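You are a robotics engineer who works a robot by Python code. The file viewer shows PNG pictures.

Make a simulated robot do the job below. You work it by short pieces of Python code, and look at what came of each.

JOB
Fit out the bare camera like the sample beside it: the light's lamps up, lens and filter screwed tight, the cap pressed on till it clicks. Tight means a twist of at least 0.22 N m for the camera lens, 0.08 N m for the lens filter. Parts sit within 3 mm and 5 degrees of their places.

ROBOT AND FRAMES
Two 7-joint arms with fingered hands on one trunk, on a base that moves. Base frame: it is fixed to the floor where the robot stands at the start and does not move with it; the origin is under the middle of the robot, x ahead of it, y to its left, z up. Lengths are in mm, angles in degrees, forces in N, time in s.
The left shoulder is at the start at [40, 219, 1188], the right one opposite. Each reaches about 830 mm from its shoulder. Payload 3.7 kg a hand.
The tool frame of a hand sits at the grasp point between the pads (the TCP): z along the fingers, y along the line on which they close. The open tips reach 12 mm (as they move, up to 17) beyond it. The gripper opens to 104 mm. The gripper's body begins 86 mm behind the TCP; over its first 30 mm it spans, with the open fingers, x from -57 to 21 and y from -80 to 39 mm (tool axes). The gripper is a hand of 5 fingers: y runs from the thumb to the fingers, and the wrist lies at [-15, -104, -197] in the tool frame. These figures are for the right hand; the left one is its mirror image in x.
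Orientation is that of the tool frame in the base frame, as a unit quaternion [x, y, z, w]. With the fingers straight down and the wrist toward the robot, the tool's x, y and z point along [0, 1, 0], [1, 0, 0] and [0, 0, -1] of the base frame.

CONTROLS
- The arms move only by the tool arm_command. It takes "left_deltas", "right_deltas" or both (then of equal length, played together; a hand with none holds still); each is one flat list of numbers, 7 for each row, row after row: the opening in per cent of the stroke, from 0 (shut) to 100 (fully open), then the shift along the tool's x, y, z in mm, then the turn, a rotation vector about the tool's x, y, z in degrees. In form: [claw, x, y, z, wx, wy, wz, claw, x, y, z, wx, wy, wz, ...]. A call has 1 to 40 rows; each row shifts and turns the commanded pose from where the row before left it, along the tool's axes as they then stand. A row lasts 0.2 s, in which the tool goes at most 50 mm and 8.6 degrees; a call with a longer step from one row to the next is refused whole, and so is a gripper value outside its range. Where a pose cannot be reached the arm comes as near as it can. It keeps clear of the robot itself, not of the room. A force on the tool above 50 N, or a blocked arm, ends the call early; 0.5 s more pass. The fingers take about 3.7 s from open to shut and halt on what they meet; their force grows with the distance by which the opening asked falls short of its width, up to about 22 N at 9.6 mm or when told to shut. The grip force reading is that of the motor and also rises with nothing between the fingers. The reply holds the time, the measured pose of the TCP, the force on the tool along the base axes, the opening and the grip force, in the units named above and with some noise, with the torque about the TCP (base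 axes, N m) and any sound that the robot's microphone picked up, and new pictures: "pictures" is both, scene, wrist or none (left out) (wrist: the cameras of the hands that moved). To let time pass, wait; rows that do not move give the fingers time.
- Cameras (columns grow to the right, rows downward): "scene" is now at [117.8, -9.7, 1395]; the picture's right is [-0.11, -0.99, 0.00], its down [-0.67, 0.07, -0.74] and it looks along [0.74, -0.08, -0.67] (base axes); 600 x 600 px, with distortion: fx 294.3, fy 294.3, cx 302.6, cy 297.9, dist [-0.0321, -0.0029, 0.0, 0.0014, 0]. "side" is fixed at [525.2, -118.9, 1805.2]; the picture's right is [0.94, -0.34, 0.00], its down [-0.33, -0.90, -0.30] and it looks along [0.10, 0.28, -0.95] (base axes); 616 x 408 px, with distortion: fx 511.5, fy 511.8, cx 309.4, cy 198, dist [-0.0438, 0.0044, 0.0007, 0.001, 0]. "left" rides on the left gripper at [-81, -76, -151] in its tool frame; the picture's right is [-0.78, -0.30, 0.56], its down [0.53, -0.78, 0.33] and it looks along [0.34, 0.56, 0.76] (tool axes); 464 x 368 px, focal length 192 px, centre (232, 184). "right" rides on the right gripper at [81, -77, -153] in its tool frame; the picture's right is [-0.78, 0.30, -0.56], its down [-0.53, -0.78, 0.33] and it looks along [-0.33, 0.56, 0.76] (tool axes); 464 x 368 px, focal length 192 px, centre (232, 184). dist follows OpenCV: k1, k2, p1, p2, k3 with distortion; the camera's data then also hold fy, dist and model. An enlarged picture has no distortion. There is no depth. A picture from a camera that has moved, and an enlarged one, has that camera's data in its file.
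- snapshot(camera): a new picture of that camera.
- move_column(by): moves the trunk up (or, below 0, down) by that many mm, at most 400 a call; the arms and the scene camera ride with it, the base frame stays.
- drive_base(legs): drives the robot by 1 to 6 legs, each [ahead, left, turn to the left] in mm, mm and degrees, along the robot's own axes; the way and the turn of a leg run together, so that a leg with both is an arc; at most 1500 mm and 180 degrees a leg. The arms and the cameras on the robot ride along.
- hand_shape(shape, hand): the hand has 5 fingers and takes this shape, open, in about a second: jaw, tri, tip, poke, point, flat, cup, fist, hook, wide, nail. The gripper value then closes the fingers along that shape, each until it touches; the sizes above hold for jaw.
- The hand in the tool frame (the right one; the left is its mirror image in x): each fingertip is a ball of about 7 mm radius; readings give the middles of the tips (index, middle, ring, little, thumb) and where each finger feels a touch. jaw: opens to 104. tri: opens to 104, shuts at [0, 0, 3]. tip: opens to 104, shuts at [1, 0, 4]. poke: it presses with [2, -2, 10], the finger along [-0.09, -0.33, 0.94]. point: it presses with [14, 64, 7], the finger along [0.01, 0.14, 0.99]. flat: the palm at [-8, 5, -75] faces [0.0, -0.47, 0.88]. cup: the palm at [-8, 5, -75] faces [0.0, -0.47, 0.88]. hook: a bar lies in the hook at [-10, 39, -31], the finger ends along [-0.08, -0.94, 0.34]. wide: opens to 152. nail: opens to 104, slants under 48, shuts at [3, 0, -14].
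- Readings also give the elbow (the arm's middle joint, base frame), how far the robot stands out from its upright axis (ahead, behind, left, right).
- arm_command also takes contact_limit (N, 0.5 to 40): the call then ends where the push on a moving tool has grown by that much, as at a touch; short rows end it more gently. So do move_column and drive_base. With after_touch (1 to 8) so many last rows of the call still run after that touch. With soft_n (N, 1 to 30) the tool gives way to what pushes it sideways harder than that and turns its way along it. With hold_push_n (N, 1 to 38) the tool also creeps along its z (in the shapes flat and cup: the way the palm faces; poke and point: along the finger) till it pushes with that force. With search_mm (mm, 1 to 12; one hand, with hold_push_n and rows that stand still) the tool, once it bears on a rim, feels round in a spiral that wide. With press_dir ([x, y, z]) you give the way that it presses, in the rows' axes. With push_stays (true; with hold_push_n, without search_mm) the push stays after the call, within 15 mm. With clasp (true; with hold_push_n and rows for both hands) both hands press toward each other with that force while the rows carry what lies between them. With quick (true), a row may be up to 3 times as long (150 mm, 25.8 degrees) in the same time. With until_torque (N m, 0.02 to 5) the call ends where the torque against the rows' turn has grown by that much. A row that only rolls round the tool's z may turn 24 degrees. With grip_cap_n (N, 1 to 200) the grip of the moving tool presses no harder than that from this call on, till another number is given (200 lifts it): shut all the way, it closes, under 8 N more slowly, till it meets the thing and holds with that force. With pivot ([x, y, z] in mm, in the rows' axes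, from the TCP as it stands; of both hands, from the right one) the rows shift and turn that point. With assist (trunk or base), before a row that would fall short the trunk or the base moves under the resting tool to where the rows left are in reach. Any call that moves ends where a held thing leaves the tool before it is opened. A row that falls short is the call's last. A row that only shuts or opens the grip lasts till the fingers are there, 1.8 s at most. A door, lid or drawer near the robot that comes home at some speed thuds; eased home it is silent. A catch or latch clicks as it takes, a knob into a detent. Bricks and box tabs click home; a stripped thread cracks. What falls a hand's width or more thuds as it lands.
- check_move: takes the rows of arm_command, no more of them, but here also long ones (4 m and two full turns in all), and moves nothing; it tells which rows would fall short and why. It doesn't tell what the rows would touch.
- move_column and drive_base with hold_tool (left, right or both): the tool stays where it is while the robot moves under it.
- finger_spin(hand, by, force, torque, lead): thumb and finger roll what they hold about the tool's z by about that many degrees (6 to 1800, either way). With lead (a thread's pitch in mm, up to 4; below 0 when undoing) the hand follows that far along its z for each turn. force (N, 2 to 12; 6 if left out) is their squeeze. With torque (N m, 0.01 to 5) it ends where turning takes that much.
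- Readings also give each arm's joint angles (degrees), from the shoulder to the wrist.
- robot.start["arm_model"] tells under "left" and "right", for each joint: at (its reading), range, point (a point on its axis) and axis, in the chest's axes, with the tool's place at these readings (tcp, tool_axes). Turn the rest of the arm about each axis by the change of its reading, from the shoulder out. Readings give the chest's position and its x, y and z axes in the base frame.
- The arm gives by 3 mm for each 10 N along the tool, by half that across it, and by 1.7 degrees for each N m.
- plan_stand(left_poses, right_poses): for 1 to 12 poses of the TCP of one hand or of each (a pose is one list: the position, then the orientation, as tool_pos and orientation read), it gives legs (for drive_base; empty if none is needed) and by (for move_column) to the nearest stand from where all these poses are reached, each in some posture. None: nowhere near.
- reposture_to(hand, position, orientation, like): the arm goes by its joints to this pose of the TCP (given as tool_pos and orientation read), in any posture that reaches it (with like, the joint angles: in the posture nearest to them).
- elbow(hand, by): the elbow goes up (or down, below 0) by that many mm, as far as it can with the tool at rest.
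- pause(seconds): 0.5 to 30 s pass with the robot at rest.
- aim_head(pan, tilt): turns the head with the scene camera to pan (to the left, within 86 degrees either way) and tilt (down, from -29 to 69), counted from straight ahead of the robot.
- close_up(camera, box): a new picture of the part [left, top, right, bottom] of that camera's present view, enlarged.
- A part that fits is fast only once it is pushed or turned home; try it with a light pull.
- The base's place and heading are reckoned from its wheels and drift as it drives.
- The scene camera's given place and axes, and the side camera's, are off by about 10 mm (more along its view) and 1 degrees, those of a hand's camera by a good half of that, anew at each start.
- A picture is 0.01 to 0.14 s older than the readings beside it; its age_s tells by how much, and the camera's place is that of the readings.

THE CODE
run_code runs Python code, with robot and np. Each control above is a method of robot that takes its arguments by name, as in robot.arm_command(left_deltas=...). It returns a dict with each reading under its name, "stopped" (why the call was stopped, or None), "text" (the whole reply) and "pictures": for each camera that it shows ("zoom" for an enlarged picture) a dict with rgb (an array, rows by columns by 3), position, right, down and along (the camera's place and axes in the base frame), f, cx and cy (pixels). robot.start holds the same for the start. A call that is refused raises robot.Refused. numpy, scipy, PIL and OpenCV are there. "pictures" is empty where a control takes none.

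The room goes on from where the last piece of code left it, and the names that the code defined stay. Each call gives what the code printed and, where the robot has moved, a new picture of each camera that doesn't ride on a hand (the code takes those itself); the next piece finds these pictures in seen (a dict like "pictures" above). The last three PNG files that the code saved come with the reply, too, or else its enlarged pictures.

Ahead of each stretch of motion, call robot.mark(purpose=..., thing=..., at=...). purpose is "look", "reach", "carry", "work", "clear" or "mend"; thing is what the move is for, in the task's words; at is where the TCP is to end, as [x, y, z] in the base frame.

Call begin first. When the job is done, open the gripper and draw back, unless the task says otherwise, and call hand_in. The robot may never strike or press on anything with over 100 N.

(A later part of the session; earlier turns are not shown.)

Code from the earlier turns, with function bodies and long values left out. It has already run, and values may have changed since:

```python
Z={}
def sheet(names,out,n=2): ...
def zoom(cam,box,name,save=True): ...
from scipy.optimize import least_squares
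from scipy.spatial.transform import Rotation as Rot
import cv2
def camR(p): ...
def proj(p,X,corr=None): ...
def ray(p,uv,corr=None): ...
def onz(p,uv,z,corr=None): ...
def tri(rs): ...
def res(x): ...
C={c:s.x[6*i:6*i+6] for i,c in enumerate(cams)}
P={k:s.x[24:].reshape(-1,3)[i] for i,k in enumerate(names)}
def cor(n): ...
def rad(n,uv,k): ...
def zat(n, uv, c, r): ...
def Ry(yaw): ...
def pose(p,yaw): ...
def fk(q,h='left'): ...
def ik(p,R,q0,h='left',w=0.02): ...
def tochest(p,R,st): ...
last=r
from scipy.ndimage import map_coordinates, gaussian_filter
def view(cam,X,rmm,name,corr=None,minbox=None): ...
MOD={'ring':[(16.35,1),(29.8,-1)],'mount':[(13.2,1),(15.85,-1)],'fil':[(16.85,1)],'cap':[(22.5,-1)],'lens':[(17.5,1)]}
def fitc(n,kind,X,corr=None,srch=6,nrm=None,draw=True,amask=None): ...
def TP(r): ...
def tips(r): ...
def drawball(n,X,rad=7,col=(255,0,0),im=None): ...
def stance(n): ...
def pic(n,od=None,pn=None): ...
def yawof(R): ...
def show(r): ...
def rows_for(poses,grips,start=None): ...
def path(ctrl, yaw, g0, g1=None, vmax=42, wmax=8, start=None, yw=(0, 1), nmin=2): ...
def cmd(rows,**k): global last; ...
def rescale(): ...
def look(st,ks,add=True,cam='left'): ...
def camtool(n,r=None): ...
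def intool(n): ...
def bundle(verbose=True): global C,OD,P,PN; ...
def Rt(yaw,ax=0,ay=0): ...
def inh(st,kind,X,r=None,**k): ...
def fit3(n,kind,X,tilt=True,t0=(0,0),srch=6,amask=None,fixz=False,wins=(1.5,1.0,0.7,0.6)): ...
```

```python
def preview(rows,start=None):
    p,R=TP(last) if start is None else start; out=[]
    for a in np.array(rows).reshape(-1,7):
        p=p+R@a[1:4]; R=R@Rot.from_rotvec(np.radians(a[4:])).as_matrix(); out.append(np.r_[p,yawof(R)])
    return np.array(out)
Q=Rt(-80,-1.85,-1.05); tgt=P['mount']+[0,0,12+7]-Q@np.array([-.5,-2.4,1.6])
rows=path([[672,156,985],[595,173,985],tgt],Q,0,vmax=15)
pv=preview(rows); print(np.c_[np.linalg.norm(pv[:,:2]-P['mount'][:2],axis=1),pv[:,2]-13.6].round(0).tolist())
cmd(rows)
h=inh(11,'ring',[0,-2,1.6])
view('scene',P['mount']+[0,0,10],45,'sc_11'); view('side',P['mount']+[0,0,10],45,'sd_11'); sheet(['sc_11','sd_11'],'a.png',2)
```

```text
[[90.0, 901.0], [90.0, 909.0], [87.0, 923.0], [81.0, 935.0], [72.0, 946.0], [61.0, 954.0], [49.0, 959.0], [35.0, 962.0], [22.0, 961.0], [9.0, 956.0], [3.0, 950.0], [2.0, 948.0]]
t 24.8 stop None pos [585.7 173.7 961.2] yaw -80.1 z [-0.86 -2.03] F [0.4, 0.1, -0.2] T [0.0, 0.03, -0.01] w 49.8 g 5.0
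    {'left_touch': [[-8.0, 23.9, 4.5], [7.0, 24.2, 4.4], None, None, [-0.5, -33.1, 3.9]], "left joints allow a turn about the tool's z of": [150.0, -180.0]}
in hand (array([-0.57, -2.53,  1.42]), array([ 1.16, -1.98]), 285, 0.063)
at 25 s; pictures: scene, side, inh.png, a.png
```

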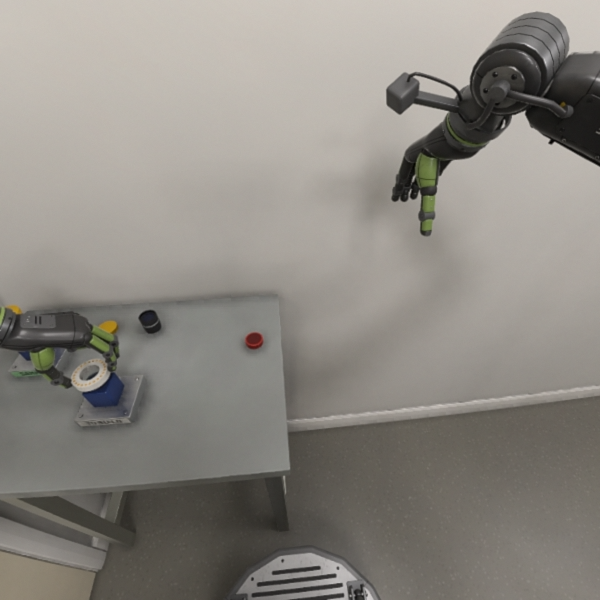

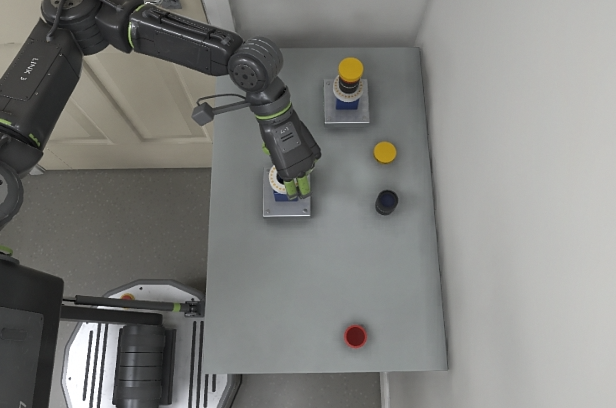

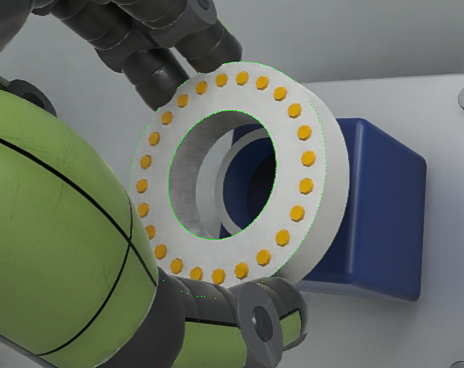

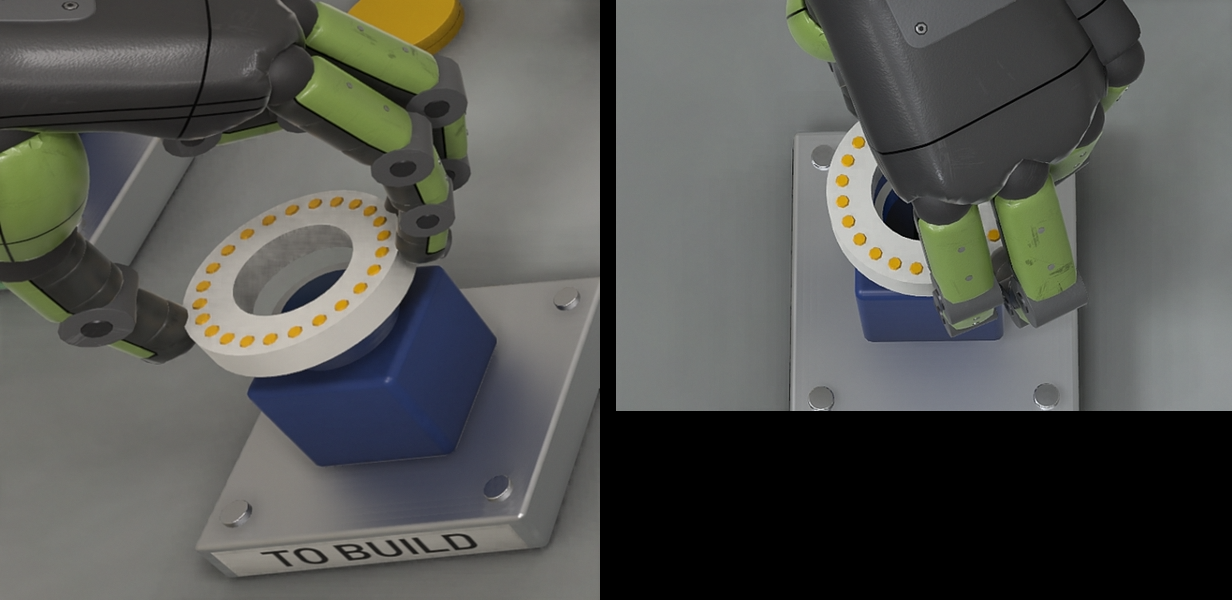

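```python
def register(n,ref='sc_1mount'):
    # tie a scene picture to the reference picture by the fixed plate
    a,b=Z[ref],Z[n]; k=b['f']/a['f']
    M=np.array([[k,0,b['cx']-k*a['cx']],[0,k,b['cy']-k*a['cy']]])
    ga=cv2.warpAffine(cv2.cvtColor(a['rgb'],cv2.COLOR_RGB2GRAY).astype(np.float32),M,b['rgb'].shape[1::-1],flags=cv2.INTER_CUBIC)
    gb=cv2.cvtColor(b['rgb'],cv2.COLOR_RGB2GRAY).astype(np.float32)
    z=dict(b); pn=PN[('sc',stance(ref))]; R=camR(a); R2=R@Rot.from_rotvec(np.radians(pn[3:])).as_matrix()
    z.update(position=a['position']+R@pn[:3],right=R2[:,0],down=R2[:,1],along=R2[:,2])
    sh=[]
    for X in [P['b_nl'],P['b_nr'],P['b_fr'],(P['b_nl']+P['b_nr'])/2+[-8,3,-14]]:
        u,v=np.round(proj(z,X,C['sc'])[0]).astype(int); w=22; m=10
        if min(u,v)<w+m or max(u,v)>=600-w-m: continue
        cc=cv2.matchTemplate(gb[v-w-m:v+w+m,u-w-m:u+w+m],ga[v-w:v+w,u-w:u+w],cv2.TM_CCOEFF_NORMED)
        j,i=np.unravel_index(cc.argmax(),cc.shape)
        if cc.max()<.75 or min(i,j)==0 or max(i,j)==2*m: continue
        sub=lambda l,c,r:(l-r)/2/(l-2*c+r)
        sh.append([i-m+sub(*cc[j,i-1:i+2]),j-m+sub(*cc[j-1:j+2,i])])
    if not sh: print('no registration'); return n
    d=np.median(sh,0); print('reg',np.round(sh,1).tolist()); z['cx']+=d[0]; z['cy']+=d[1]; Z[n+'R']=z; return n+'R'
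n=register('sc_11'); X=P['mount']+[0,0,19]
a=fit3(n,'ring',X); b=fit3('sd_11','ring',X,tilt=False,fixz=True,amask=lambda A:(A>120)&(A<250)); print(a,b)
Xr,e=tri([ray(Z[n],proj(Z[n],a[0],C['sc'])[0],C['sc']),ray(Z['sd_11'],proj(Z['sd_11'],b[0],C['sd'])[0],C['sd'])]); print(Xr.round(2),e)
n0=register('sc_1mount'); a0=fit3(n0,'mount',P['mount'],tilt=False,fixz=True); b0=fit3('sd_bare','mount',P['mount'],tilt=False,fixz=True); print(a0,b0)
Xm,e=tri([ray(Z[n0],proj(Z[n0],a0[0],C['sc'])[0],C['sc']),ray(Z['sd_bare'],proj(Z['sd_bare'],b0[0],C['sd'])[0],C['sd'])]); print(Xm.round(2),e,'ring-mount',(Xr-Xm).round(2))
p,R=TP(last); dz=Xr[2]-Xm[2]
m=fit3('l_11ringhT','mount',h[0]+R.T@[0,0,-dz],tilt=False,fixz=True,t0=(1.2,-1.85),srch=0,amask=lambda A:(A<105)|(A>335)); print(m,'ring-mount',(R@(h[0]-m[0])).round(2))
sheet([n+'_d','sd_11_d','l_11ringhT_d'],'a.png',3)
```

```text
reg [[2.2, -0.9], [2.0, -1.0], [1.7, -0.7], [2.2, -1.1]]
(array([587.34, 178.05, 957.51]), array([-0.05, -0.1 ]), 327, 0.075) (array([585.83, 177.02, 959.44]), array([0., 0.]), 109, 0.095)
[585.85 177.22 959.07] [0.1, 0.1]
reg [[-0.0, -0.0], [0.0, 0.0], [-0.0, -0.0], [-0.0, 0.0]]
(array([584.82, 176.53, 940.44]), array([0., 0.]), 289, 0.069) (array([584.69, 176.4 , 940.44]), array([0., 0.]), 359, 0.04)
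[584.67 176.4  940.6 ] [0.1, 0.1] ring-mount [ 1.18  0.82 18.47]
(array([-1.79, -2.61, 19.88]), array([ 1.2 , -1.85]), 91, 0.066) ring-mount [ 1.49  0.78 18.42]
at 25 s; pictures: a.png
```

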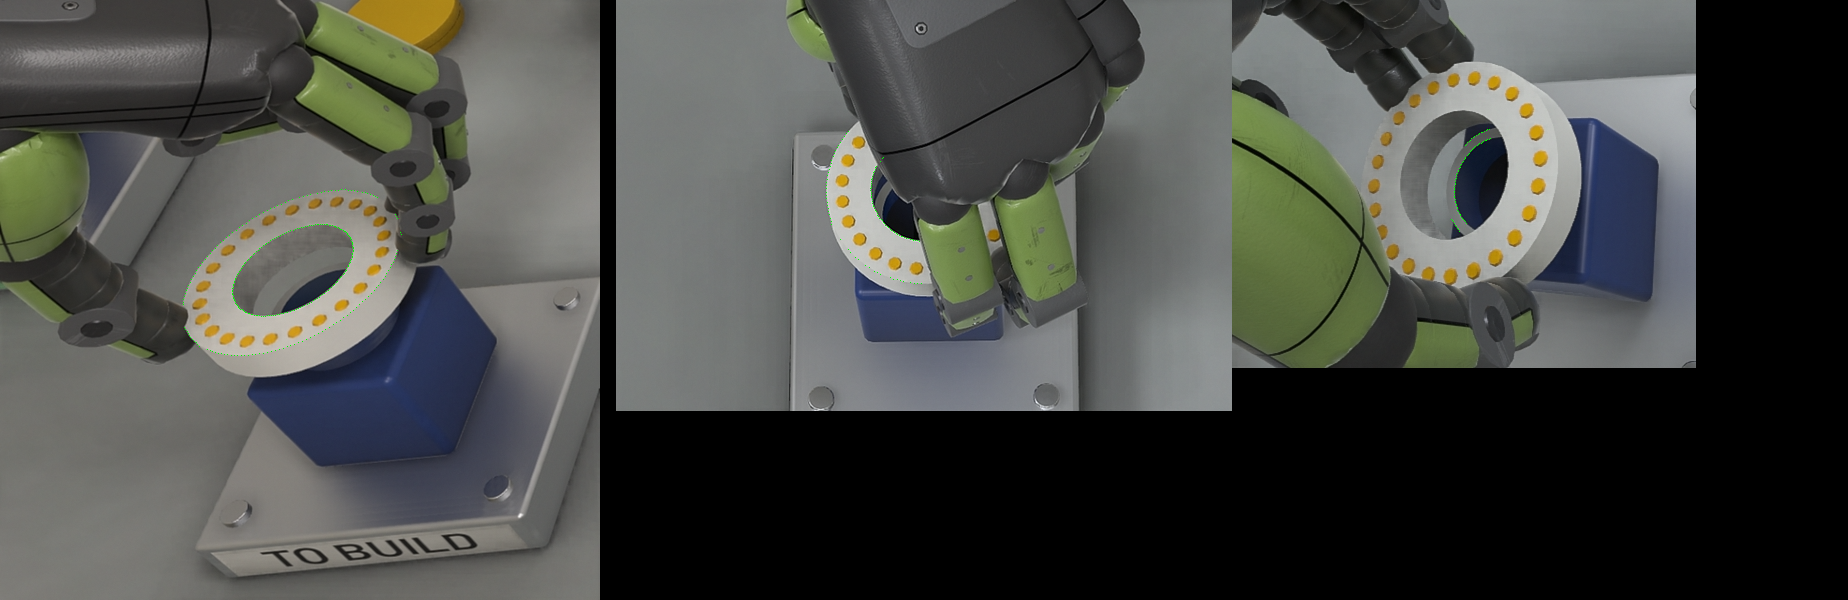

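```python
def wrow(g,d,w=(0,0,0)):
    p,R=TP(last); return [g/1.04]+list(R.T@np.array(d,float))+list(R.T@np.array(w,float))
def ringoff(st,dz):
    X=P['mount']+[0,0,dz]
    view('scene',P['mount']+[0,0,10],45,f'sc_{st}'); view('side',P['mount']+[0,0,10],45,f'sd_{st}')
    n=register(f'sc_{st}'); a=fit3(n,'ring',X); b=fit3(f'sd_{st}','ring',X,tilt=False,fixz=True,amask=lambda A:(A>120)&(A<250))
    Xr,e=tri([ray(Z[n],proj(Z[n],a[0],C['sc'])[0],C['sc']),ray(Z[f'sd_{st}'],proj(Z[f'sd_{st}'],b[0],C['sd'])[0],C['sd'])])
    print('ring-mount',(Xr-Xm).round(2),e,'tilt',a[1]); sheet([n+'_d',f'sd_{st}_d'],'a.png',2); return Xr-Xm
cmd(wrow(0,[-1.3,-.8,-2.5])+wrow(0,[0,0,-2.3]))
d=ringoff(12,13.7)
```

```text
t 25.5 stop None pos [584.2 173.6 955.4] yaw -80.2 z [-0.87 -1.91] F [0.6, -0.5, -0.7] T [-0.02, 0.0, 0.0] w 49.8 g 5.1
    {'left_touch': [[-7.4, 23.5, 3.7], [6.7, 24.8, 4.3], None, None, [-1.1, -33.5, 3.4]], "left joints allow a turn about the tool's z of": [150.0, -180.0]}
reg [[2.8, -1.6], [1.9, -1.2], [1.8, -0.8], [2.6, -1.2]]
ring-mount [-0.35 -0.06 13.74] [0.1, 0.1] tilt [-0.04 -0.12]
at 26 s; pictures: scene, side, a.png
```

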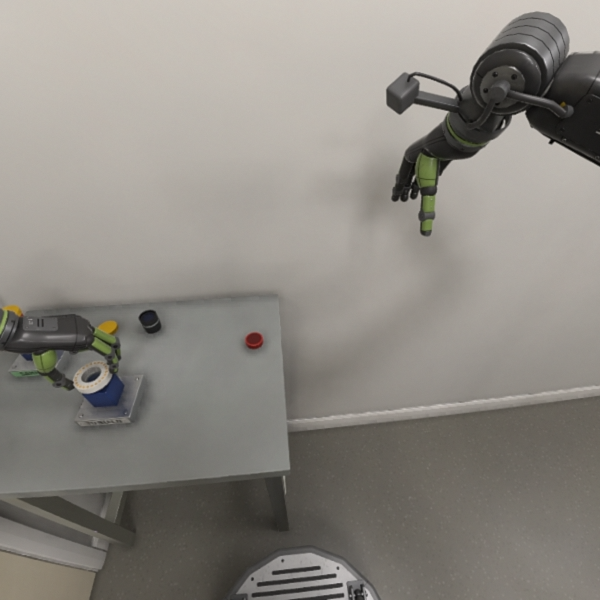

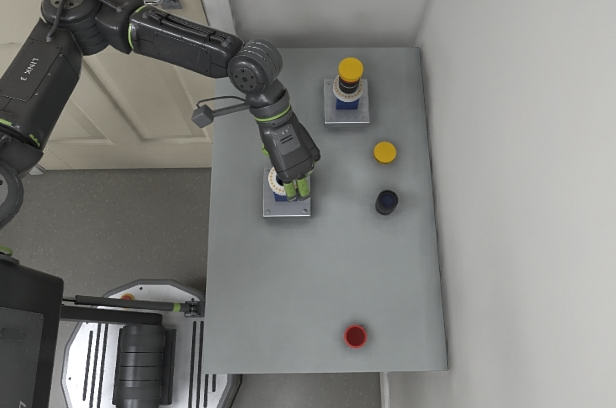

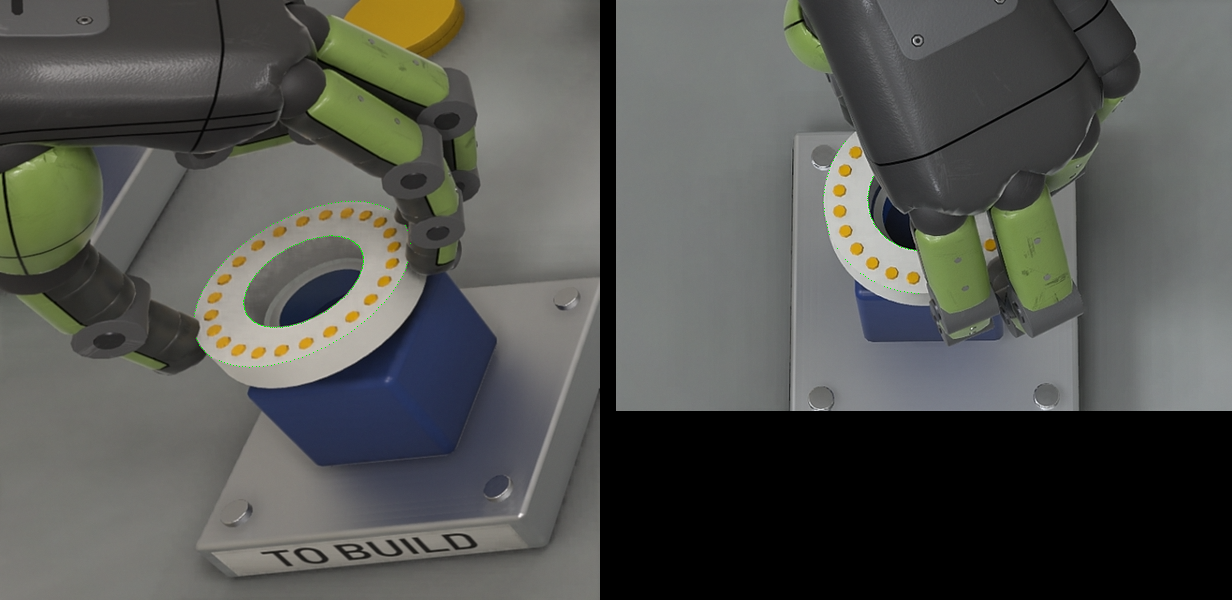

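```python
cmd(wrow(0,[.25,.05,-1.5])+wrow(0,[0,0,-2])+wrow(0,[0,0,-3])*2+wrow(0,[0,0,-2])*2+wrow(0,[0,0,-1.2]),contact_limit=3)
d=ringoff(13,last['left_tool_pos'][2]-942.3)
h=inh(13,'ring',[0,-2,1.6])
```

```text
t 27.2 stop None pos [584.5 172.9 942.6] yaw -80.2 z [-0.87 -1.91] F [-0.5, 0.4, 0.1] T [-0.03, 0.0, 0.04] w 49.8 g 5.0
    {'left_touch': [[-8.0, 24.1, 3.5], [6.2, 24.3, 3.7], None, None, [-0.9, -33.2, 3.4]], "left joints allow a turn about the tool's z of": [150.0, -180.0]}
reg [[2.9, -1.6], [2.0, -1.2], [1.9, -0.8], [2.6, -1.2]]
ring-mount [-0.04  0.13 -0.33] [0.0, 0.0] tilt [-0.12  0.09]
in hand (array([-0.71, -2.66,  1.02]), array([ 1.28, -2.  ]), 271, 0.087)
at 27 s; pictures: scene, side, a.png, inh.png
```

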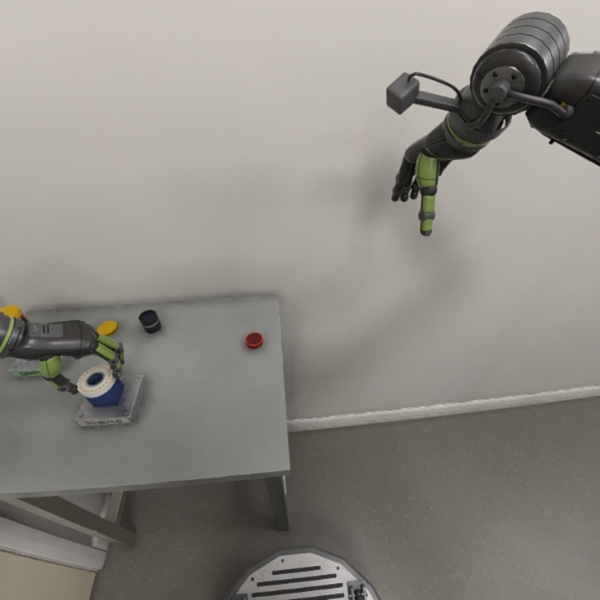

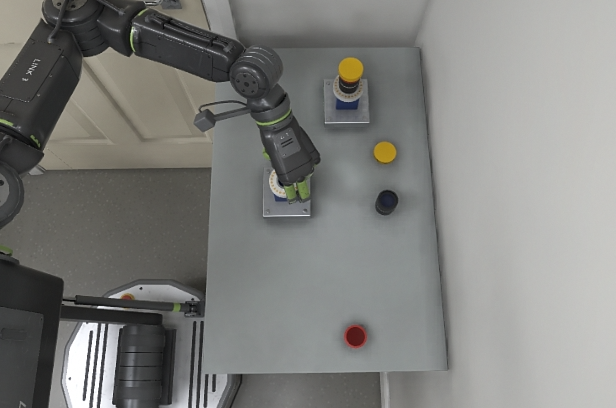

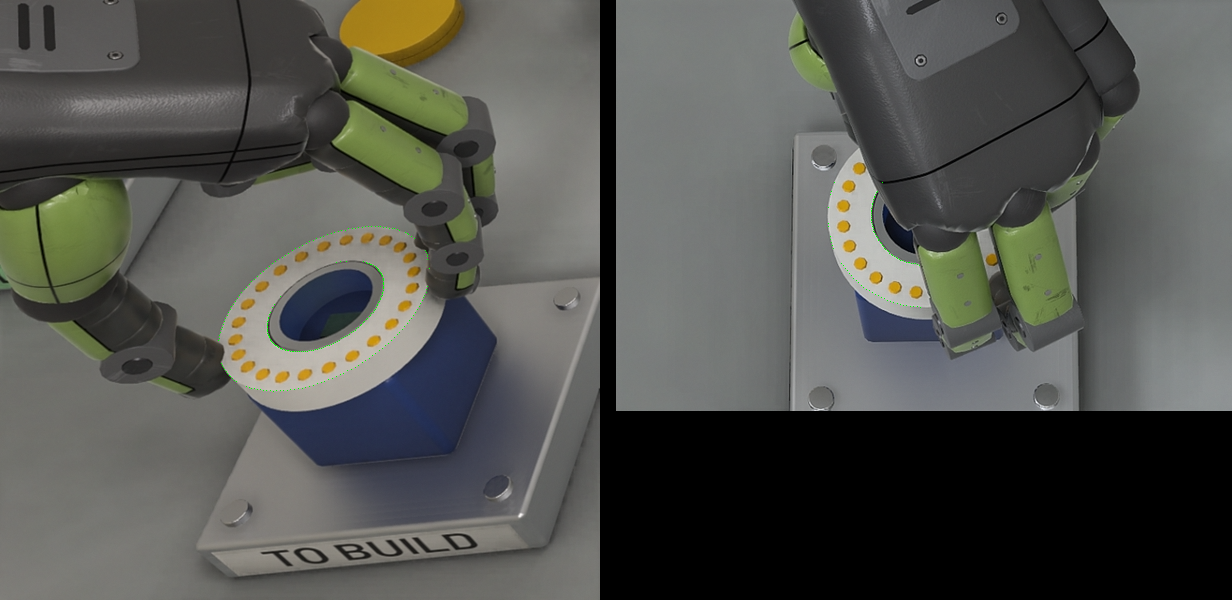

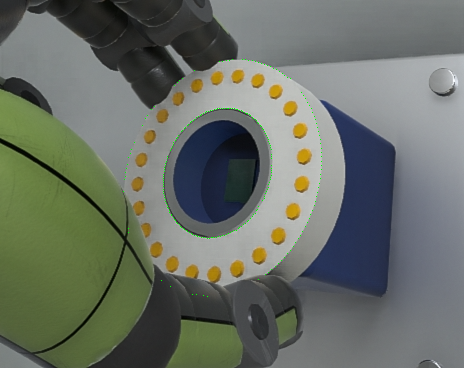

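```python
robot.mark(purpose='clear',thing='ring light',at=[584,173,943])
cmd([68/1.04,0,0,0,0,0,0])
tgt=np.r_[P['lens'][:2],922]
robot.mark(purpose='reach',thing='camera lens',at=[tgt[0],tgt[1],893])
rows=path([[584,173,1010],[600,165,1010],[753,88,1000],tgt],-20,68,58,vmax=35,yw=(.1,.95))
print(preview(rows).round(0).tolist(),robot.check_move(left_deltas=rows)['text'])
cmd(rows)
print(last['left_fingertips'])
look(14,['lens']); h=inh(14,'lens',[0,0,17.4],tilt=False)
view('scene',P['mount'],45,'sc_14'); view('side',P['mount'],45,'sd_14'); sheet(['sc_14','sd_14'],'a.png',2)
```

```text
t 28.5 stop None pos [584.5 173.  942.6] yaw -80.0 z [-0.97 -2.04] F [0.4, -1.0, 0.0] T [-0.03, 0.01, 0.0] w 67.0 g 0.2
    {'left_mean force': [0.15, -0.03, 0.28], 'right_mean force': [0.02, 0.02, 0.07], "left joints allow a turn about the tool's z of": [150.0, -180.0]}
[[585.0, 173.0, 949.0, -80.0], [586.0, 172.0, 965.0, -80.0], [597.0, 167.0, 988.0, -74.0], [619.0, 156.0, 997.0, -66.0], [643.0, 144.0, 998.0, -59.0], [666.0, 132.0, 994.0, -52.0], [690.0, 120.0, 988.0, -44.0], [712.0, 109.0, 978.0, -37.0], [732.0, 99.0, 964.0, -30.0], [748.0, 91.0, 944.0, -23.0], [753.0, 89.0, 928.0, -20.0], [753.0, 88.0, 922.0, -20.0]] every row is in reach
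left fingertips at the last pose, as now bent (base frame): [[788.0, 66.0, 917.0], [794.0, 83.0, 917.0], [756.0, 114.0, 978.0], [759.0, 125.0, 985.0], [713.0, 103.0, 918.0]]
t 31.4 stop None pos [753.7  86.8 920.3] yaw -20.2 z [0.28 0.2 ] F [-0.3, 0.1, -0.2] T [-0.01, 0.02, 0.03] w 58.6 g 0.0
    {"left joints allow a turn about the tool's z of": [80.0, -110.0]}
[[-8.2, 35.7, 4.1], [8.8, 36.0, 3.9], [24.8, -7.6, -55.9], [37.2, -7.8, -62.2], [0.1, -36.9, 2.9]]
lens l_14lens [752.   89.2 904.6] d [-0.9  0.7  0. ] 0.999 117 0.04
in hand (array([ 0.3 , -1.17, 16.36]), array([0., 0.]), 177, 0.04)
at 31 s; pictures: scene, side, look_l.png, inh.png, a.png
```

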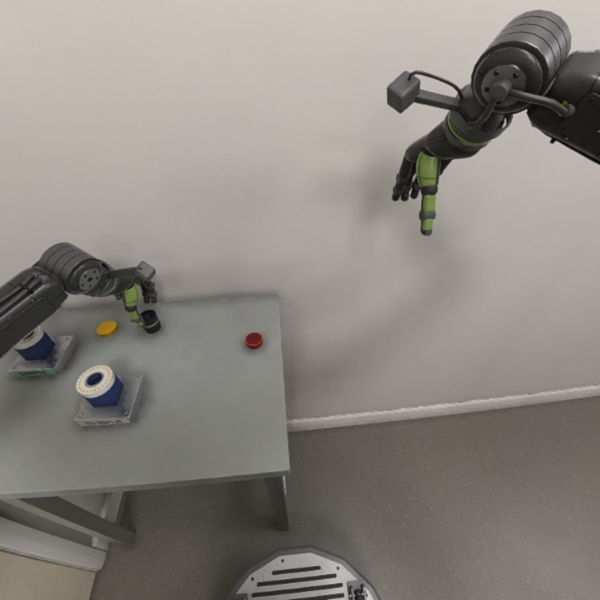

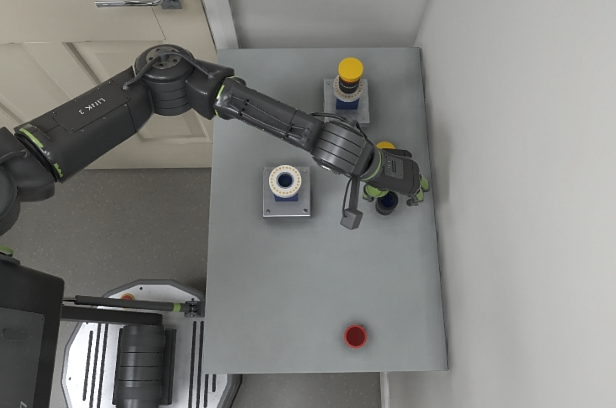

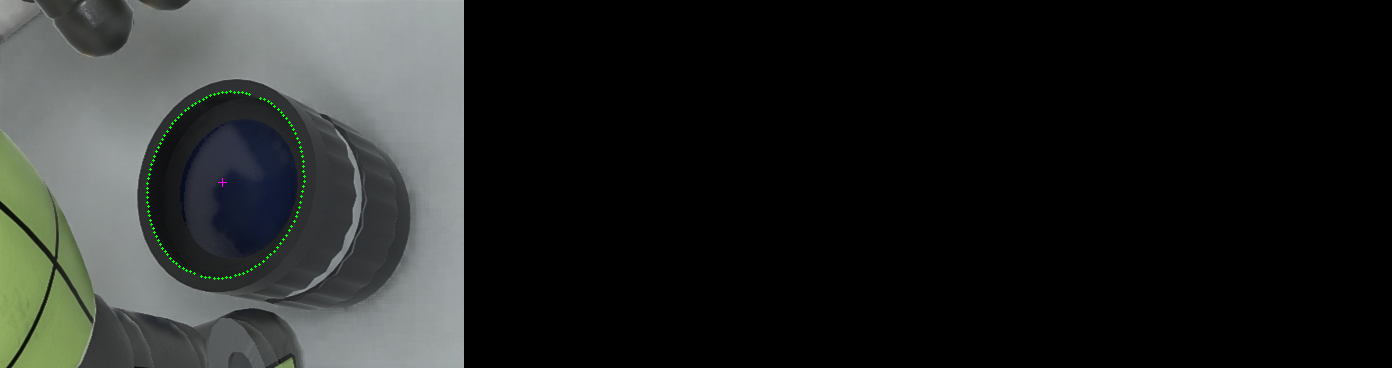

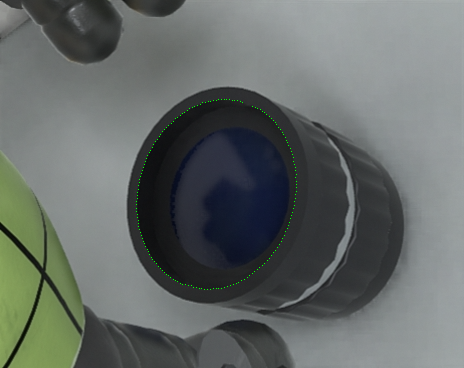

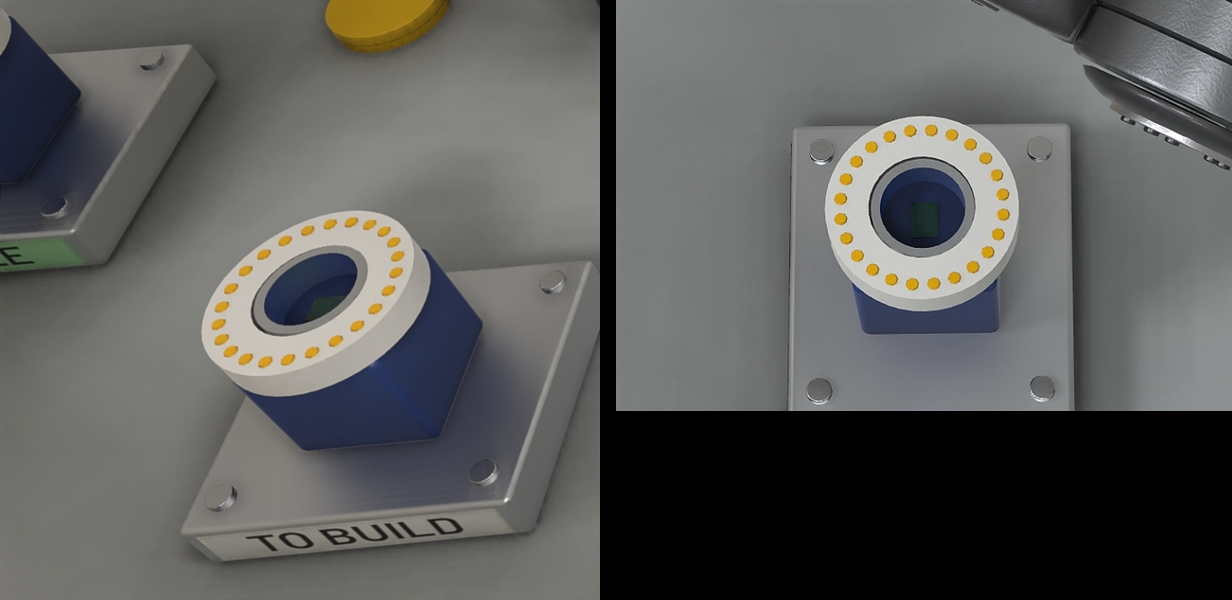

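```python
g=56/1.04
cmd([g,0,-1.2,6,0,0,0, g,0,-.8,12,0,0,0, 50/1.04,0,0,7.4,0,0,0])
cmd([0,0,0,0,0,0,0],grip_cap_n=10)
print(last['left_fingertips']); h=inh(15,'lens',[0,0,-9])
robot.mark(purpose='carry',thing='camera lens',at=[584.7,176.4,975])
cmd([0,0,0,-6,0,0,0, 0,0,0,-8,0,0,0])
print(last['left_fingertips']); h=inh(16,'lens',[0,0,-9])
view('scene',P['lens'],45,'sc_t'); view('side',P['lens'],45,'sd_t'); sheet(['sc_t','sd_t'],'a.png',2)
```

```text
t 32.5 stop None pos [751.5  88.6 894.6] yaw -20.2 z [0.28 0.2 ] F [-0.2, 0.9, -0.1] T [0.0, 0.0, 0.01] w 48.5 g 0.0
    {"left joints allow a turn about the tool's z of": [80.0, -110.0]}
t 34.0 stop None pos [751.4  88.4 894.6] yaw -20.2 z [0.19 0.13] F [0.6, -0.8, 0.7] T [0.01, 0.02, 0.0] w 32.0 g 9.7
    {'left_mean force': [-0.29, -0.02, -0.06], 'left_touch': [[-7.7, 17.8, 4.2], [6.8, 17.7, 3.4], None, None, [-0.4, -20.1, 3.8]], 'right_mean force': [-0.02, -0.11, 0.06], "left joints allow a turn about the tool's z of": [80.0, -110.0]}
[[-8.7, 22.8, 3.6], [9.2, 22.4, 4.1], [24.9, -7.0, -59.4], [36.0, -7.4, -66.2], [0.0, -25.8, 3.3]]
in hand (array([ 0.58,  1.6 , -8.24]), array([-0.71, -1.12]), 115, 0.057)
t 34.8 stop None pos [751.6  88.9 910.6] yaw -20.4 z [0.28 0.2 ] F [-0.1, 0.5, -1.5] T [-0.01, 0.01, 0.02] w 31.9 g 10.2
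    {'left_touch': [[-7.0, 18.2, 4.2], [7.6, 17.6, 4.2], None, None, [-0.4, -20.0, 2.3]], "left joints allow a turn about the tool's z of": [80.0, -110.0]}
[[-8.7, 22.8, 3.6], [9.2, 22.4, 4.1], [24.4, -6.0, -63.5], [37.3, -5.9, -70.0], [0.0, -25.8, 3.3]]
in hand (array([ 0.47,  1.65, -8.01]), array([ 0.04, -1.26]), 115, 0.055)
at 35 s; pictures: scene, side, inh.png, a.png
```

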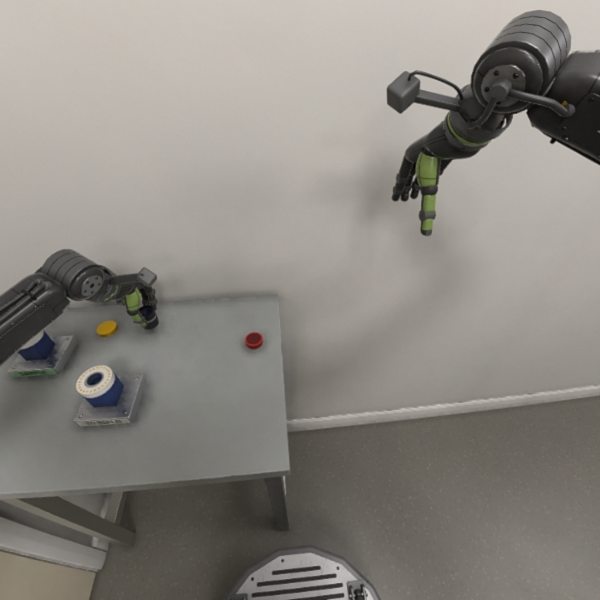

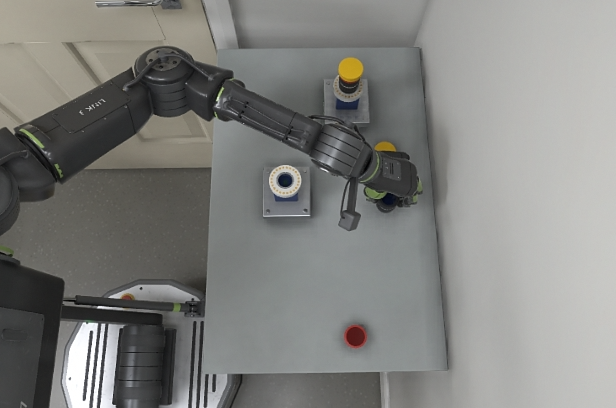

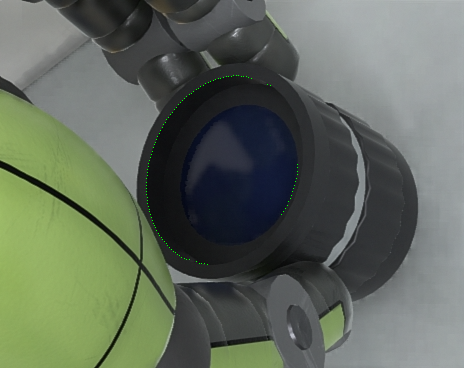

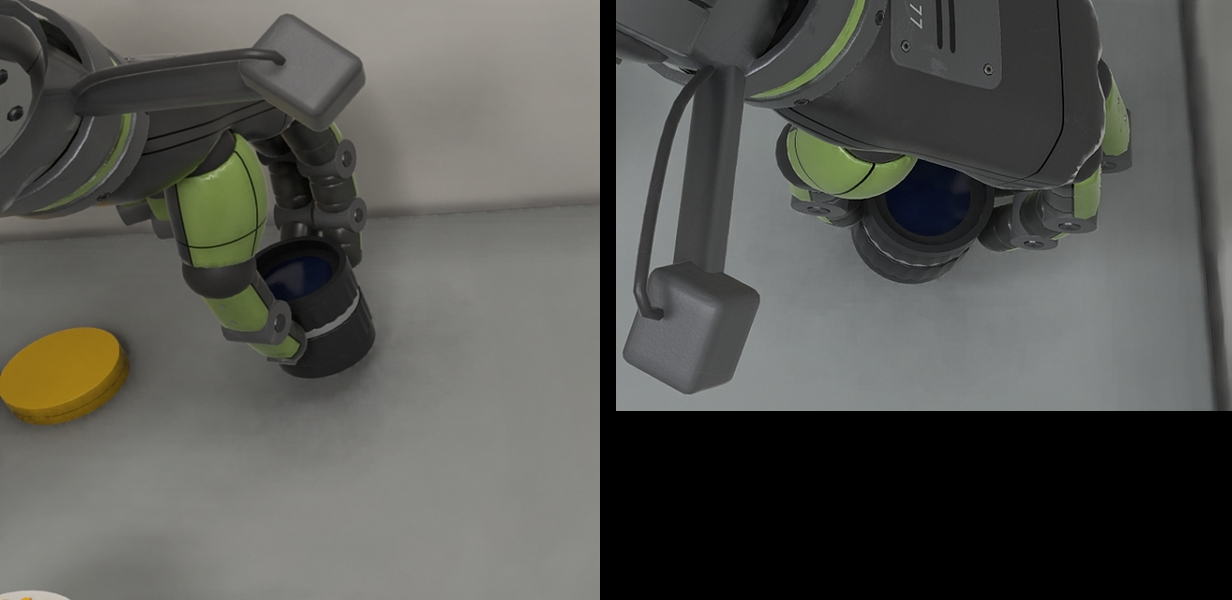

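```python
def fitm(n,model,x0,free,freemodel=(),wins=(1.5,1.0,.7,.5)):
    # model rows: [R, dz, sign, a0, a1, channel]; x0: centre and tilt in degrees
    p=Z[n]; corr=cor(n); model=np.array(model,float); x=np.r_[x0[:3],np.radians(x0[3:])]; free=np.array(free,bool)
    im=p['rgb'].astype(float); G=[gaussian_filter(a,.9) for a in (im.mean(2),im[...,2]-im[...,0],im[...,0],im[...,0]-im[...,1])]
    o,_=ray(p,(0,0),corr)
    for win in wins:
        nn=np.r_[x[3:],1]; nn/=np.linalg.norm(nn); e1=np.cross([0,1.,0],nn); e1/=np.linalg.norm(e1); e2=np.cross(nn,e1)
        t=np.arange(-win,win+.01,.04); pts=[];ids=[]
        for i,(R,dz,sg,a0,a1,ch) in enumerate(model):
            A=np.radians(np.arange(a0,a1,2)); U=np.cos(A)[:,None]*e1+np.sin(A)[:,None]*e2
            Q=x[:3]+dz*nn+U[:,None]*(R+t)[None,:,None]; uv=proj(p,Q.reshape(-1,3),corr)
            v=map_coordinates(G[int(ch)],[uv[:,1],uv[:,0]],order=3,mode='nearest').reshape(Q.shape[:2])
            dv=np.gradient(gaussian_filter(v,(0,2)),axis=1); dd=v[:,-1]-v[:,0]
            j=(sg*dv if sg else abs(dv)).argmax(1)
            ok=(j>2)&(j<len(t)-3)&((sg*dd if sg else abs(dd))>3)
            pts+=list(Q[np.arange(len(A)),j][ok]); ids+=[i]*ok.sum()
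        pts=np.array(pts); ids=np.array(ids); D=pts-o
        def un(u):
            y=x.copy(); y[free]=u[:free.sum()]; m=model.copy()
            for (i,j),v in zip(freemodel,u[free.sum():]): m[i,j]=v
            return y,m
        def res(u):
            y,m=un(u); nv=np.r_[y[3:],1]; nv/=np.linalg.norm(nv); c=y[:3]+m[ids,1][:,None]*nv
            tt=((c-o)@nv)/(D@nv); return np.linalg.norm(o+D*tt[:,None]-c,axis=1)-m[ids,0]
        s=least_squares(res,np.r_[x[free],[model[i,j] for i,j in freemodel]],loss='cauchy',f_scale=.15*win); x,model=un(s.x)
    inl=np.abs(s.fun)<.2; im=(255*(p['rgb']/255.)**.7).astype(np.uint8)
    for uv in proj(p,pts[inl],corr): cv2.circle(im,tuple(int(round(a)) for a in uv),0,(0,255,0),-1)
    Z[n+'_d']={'rgb':im}; out=np.r_[x[:3],np.degrees(x[3:])]
    print(n,out.round(2),np.bincount(ids[inl]),round(float(np.std(s.fun[inl])),3), model[:,:2].round(2).tolist() if len(freemodel) else '')
    return out,model
ML=[[17.11,0,1,0,360,0],[19.5,0,1,-50,110,0],[13.2,5,-1,0,360,1],[19.5,40.5,1,135,270,0]]
x,ML=fitm('l_14lenshT',ML,[.3,-1.17,16.36,-.05,-.2],[1,1,1,0,0],[(1,0),(2,0),(2,1),(3,0),(3,1)],wins=(2.5,1.5,1,.7,.5))
x15,_=fitm('l_15lenshT',ML,[.5,1.6,-8.2,0,-1],[1]*5)
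xl,_=fitm('l_16lenshT',ML,[.5,1.6,-8,0,-1],[1]*5)
sheet(['l_14lenshT_d','l_15lenshT_d','l_16lenshT_d'],'a.png',3)
```

```text
l_14lenshT [-10.58 -11.5   -5.37  -0.05  -0.2 ] [180  80 180  68] 0.034 [[17.11, 0.0], [17.11, 0.0], [11.4, 4.3], [16.17, 36.62]]
l_15lenshT [-0.09  0.95 -8.94 -0.08 -0.37] [170  79   1   7] 0.047 
l_16lenshT [ -4.97  -5.2  -17.86  -1.73  -1.01] [98 45 50 17] 0.083
at 35 s; pictures: a.png
```

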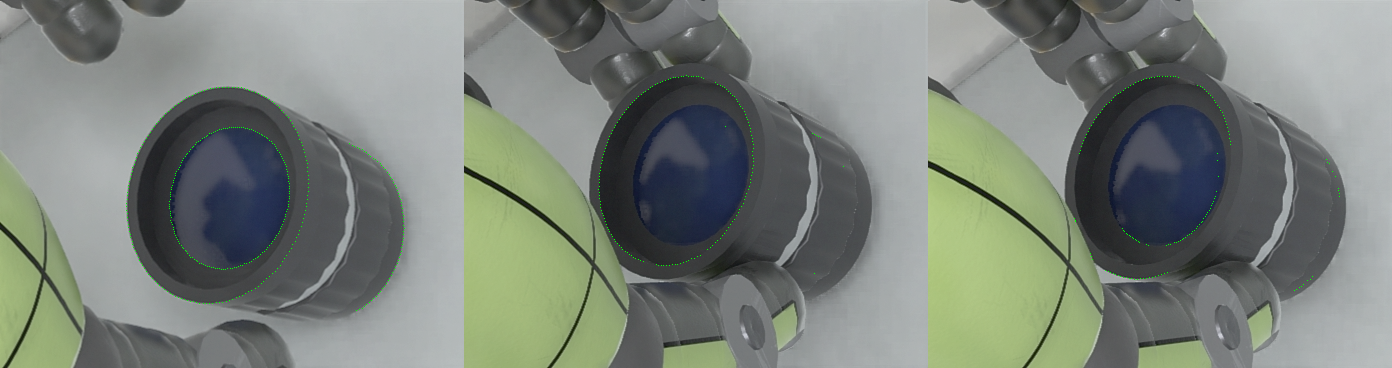

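```python
ML=[[17.11,0,1,0,360,0],[19.5,0,1,-50,110,0],[13.0,4.9,-1,0,360,1],[18.4,41.7,1,150,265,0]]
x,ML=fitm('l_14lenshT',ML,[.3,-1.17,16.36,-.05,-.2],[1,1,1,0,0],[(1,0),(2,0),(2,1),(3,0),(3,1)],wins=(1,.7,.5))
x15,_=fitm('l_15lenshT',ML,[.3,1.3,-8.5,0,-.5],[1]*5,wins=(1,.7,.5))
xl,_=fitm('l_16lenshT',ML,[.3,1.3,-8.5,0,-.5],[1]*5,wins=(1,.7,.5))
sheet(['l_14lenshT_d','l_15lenshT_d','l_16lenshT_d'],'a.png',3)
def Rlev(yaw,x): return Rt(yaw,x[4],-(x[3]-.15))
for yaw in (40,60,80):
    Q=Rlev(yaw,xl); tgt=P['mount']+[0,0,46.3+10]-Q@xl[:3]
    rows=path([[751,89,1030],[600,168,1035],tgt],Q,0,vmax=25)
    print(yaw,len(rows)//7,robot.check_move(left_deltas=rows+[0,0,0,15,0,0,0]+[0,0,0,0,0,0,15]*int((yaw+190)/15))['text'])
```

```text
l_14lenshT [ 0.24 -1.2  16.26 -0.05 -0.2 ] [175  80 180  57] 0.039 [[17.11, 0.0], [19.5, 0.0], [13.0, 4.92], [18.46, 41.72]]
l_15lenshT [ 0.02  1.06 -8.75  0.12 -0.49] [170  55 180  55] 0.044 
l_16lenshT [-0.24  1.03 -8.64  1.17 -0.65] [167  57 180  58] 0.043 
40 13 every row is in reach
left fingertips at the last pose, as now bent (base frame): [[561.0, 186.0, 968.0], [561.0, 168.0, 968.0], [586.0, 151.0, 1037.0], [585.0, 139.0, 1043.0], [609.0, 173.0, 970.0]]
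60 13 every row is in reach
left fingertips at the last pose, as now bent (base frame): [[561.0, 184.0, 968.0], [562.0, 166.0, 968.0], [588.0, 150.0, 1036.0], [588.0, 138.0, 1042.0], [609.0, 175.0, 970.0]]
80 15 every row is in reach
left fingertips at the last pose, as now bent (base frame): [[563.0, 188.0, 968.0], [561.0, 170.0, 968.0], [584.0, 149.0, 1036.0], [582.0, 137.0, 1042.0], [609.0, 171.0, 969.0]]
at 35 s; pictures: scene, side, a.png
```

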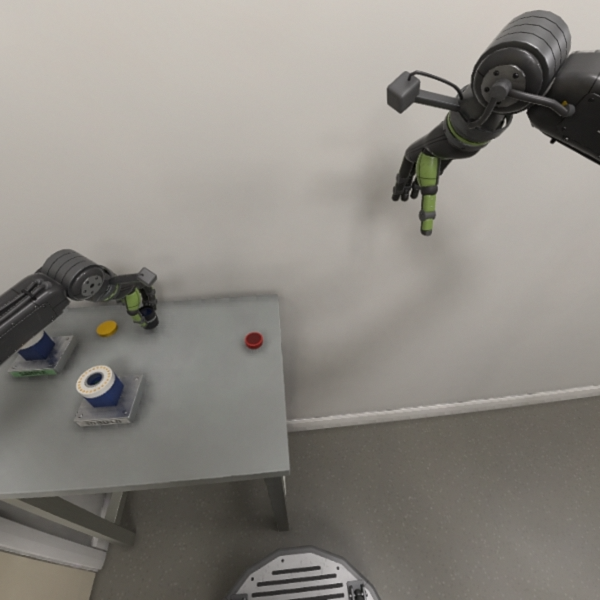

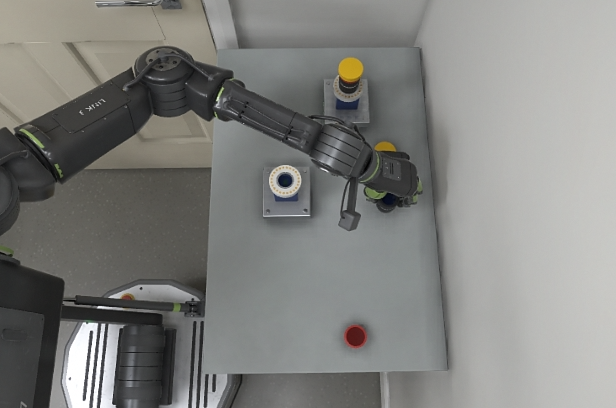

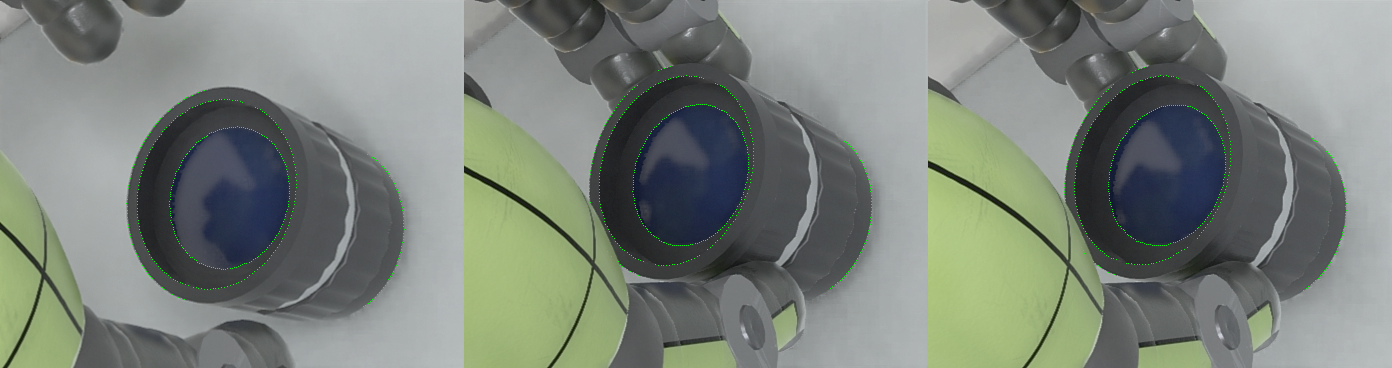

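```python
Q=Rlev(50,xl); tgt=P['mount']+[0,0,46.3+7]-Q@xl[:3]
rows=path([[751,89,1030],[600,168,1045],tgt],Q,0,vmax=25,yw=(.08,1))
pv=preview(rows); print(np.c_[np.linalg.norm(pv[:,:2]-P['mount'][:2],axis=1),pv[:,2]-38].round(0).tolist())
cmd(rows); print(last['left_joint angles'],last['left_elbow'])
p,R=TP(last); view('left',p+[0,0,-25],42,'l_17'); intool('l_17')
xl,_=fitm('l_17T',ML,xl,[1]*5,wins=(1,.7,.5))
view('scene',P['mount']+[0,0,15],45,'sc_17'); view('side',P['mount']+[0,0,10],45,'sd_17'); sheet(['l_17T_d','sc_17','sd_17'],'a.png',3)
```

```text
[[188.0, 878.0], [187.0, 893.0], [179.0, 917.0], [166.0, 937.0], [149.0, 954.0], [128.0, 967.0], [105.0, 976.0], [81.0, 981.0], [56.0, 981.0], [32.0, 976.0], [11.0, 964.0], [2.0, 952.0], [1.0, 947.0]]
t 37.8 stop None pos [583.8 175.  984.2] yaw 50.1 z [ 1.33 -0.36] F [0.4, -0.6, -0.9] T [0.04, -0.04, 0.0] w 31.9 g 10.3
    {'left_touch': [[-7.0, 18.2, 4.3], [6.8, 18.8, 3.8], None, None, [-0.3, -20.6, 3.1]], "left joints allow a turn about the tool's z of": [280.0, -50.0]}
[84.1, 59.4, -84.2, 121.3, 56.9, -115.1, 124.8] [434.3, 393.1, 1173.1]
l_17T [-0.22  1.07 -8.58  1.28 -0.7 ] [174  52 180  56] 0.048
at 38 s; pictures: scene, side, a.png
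```

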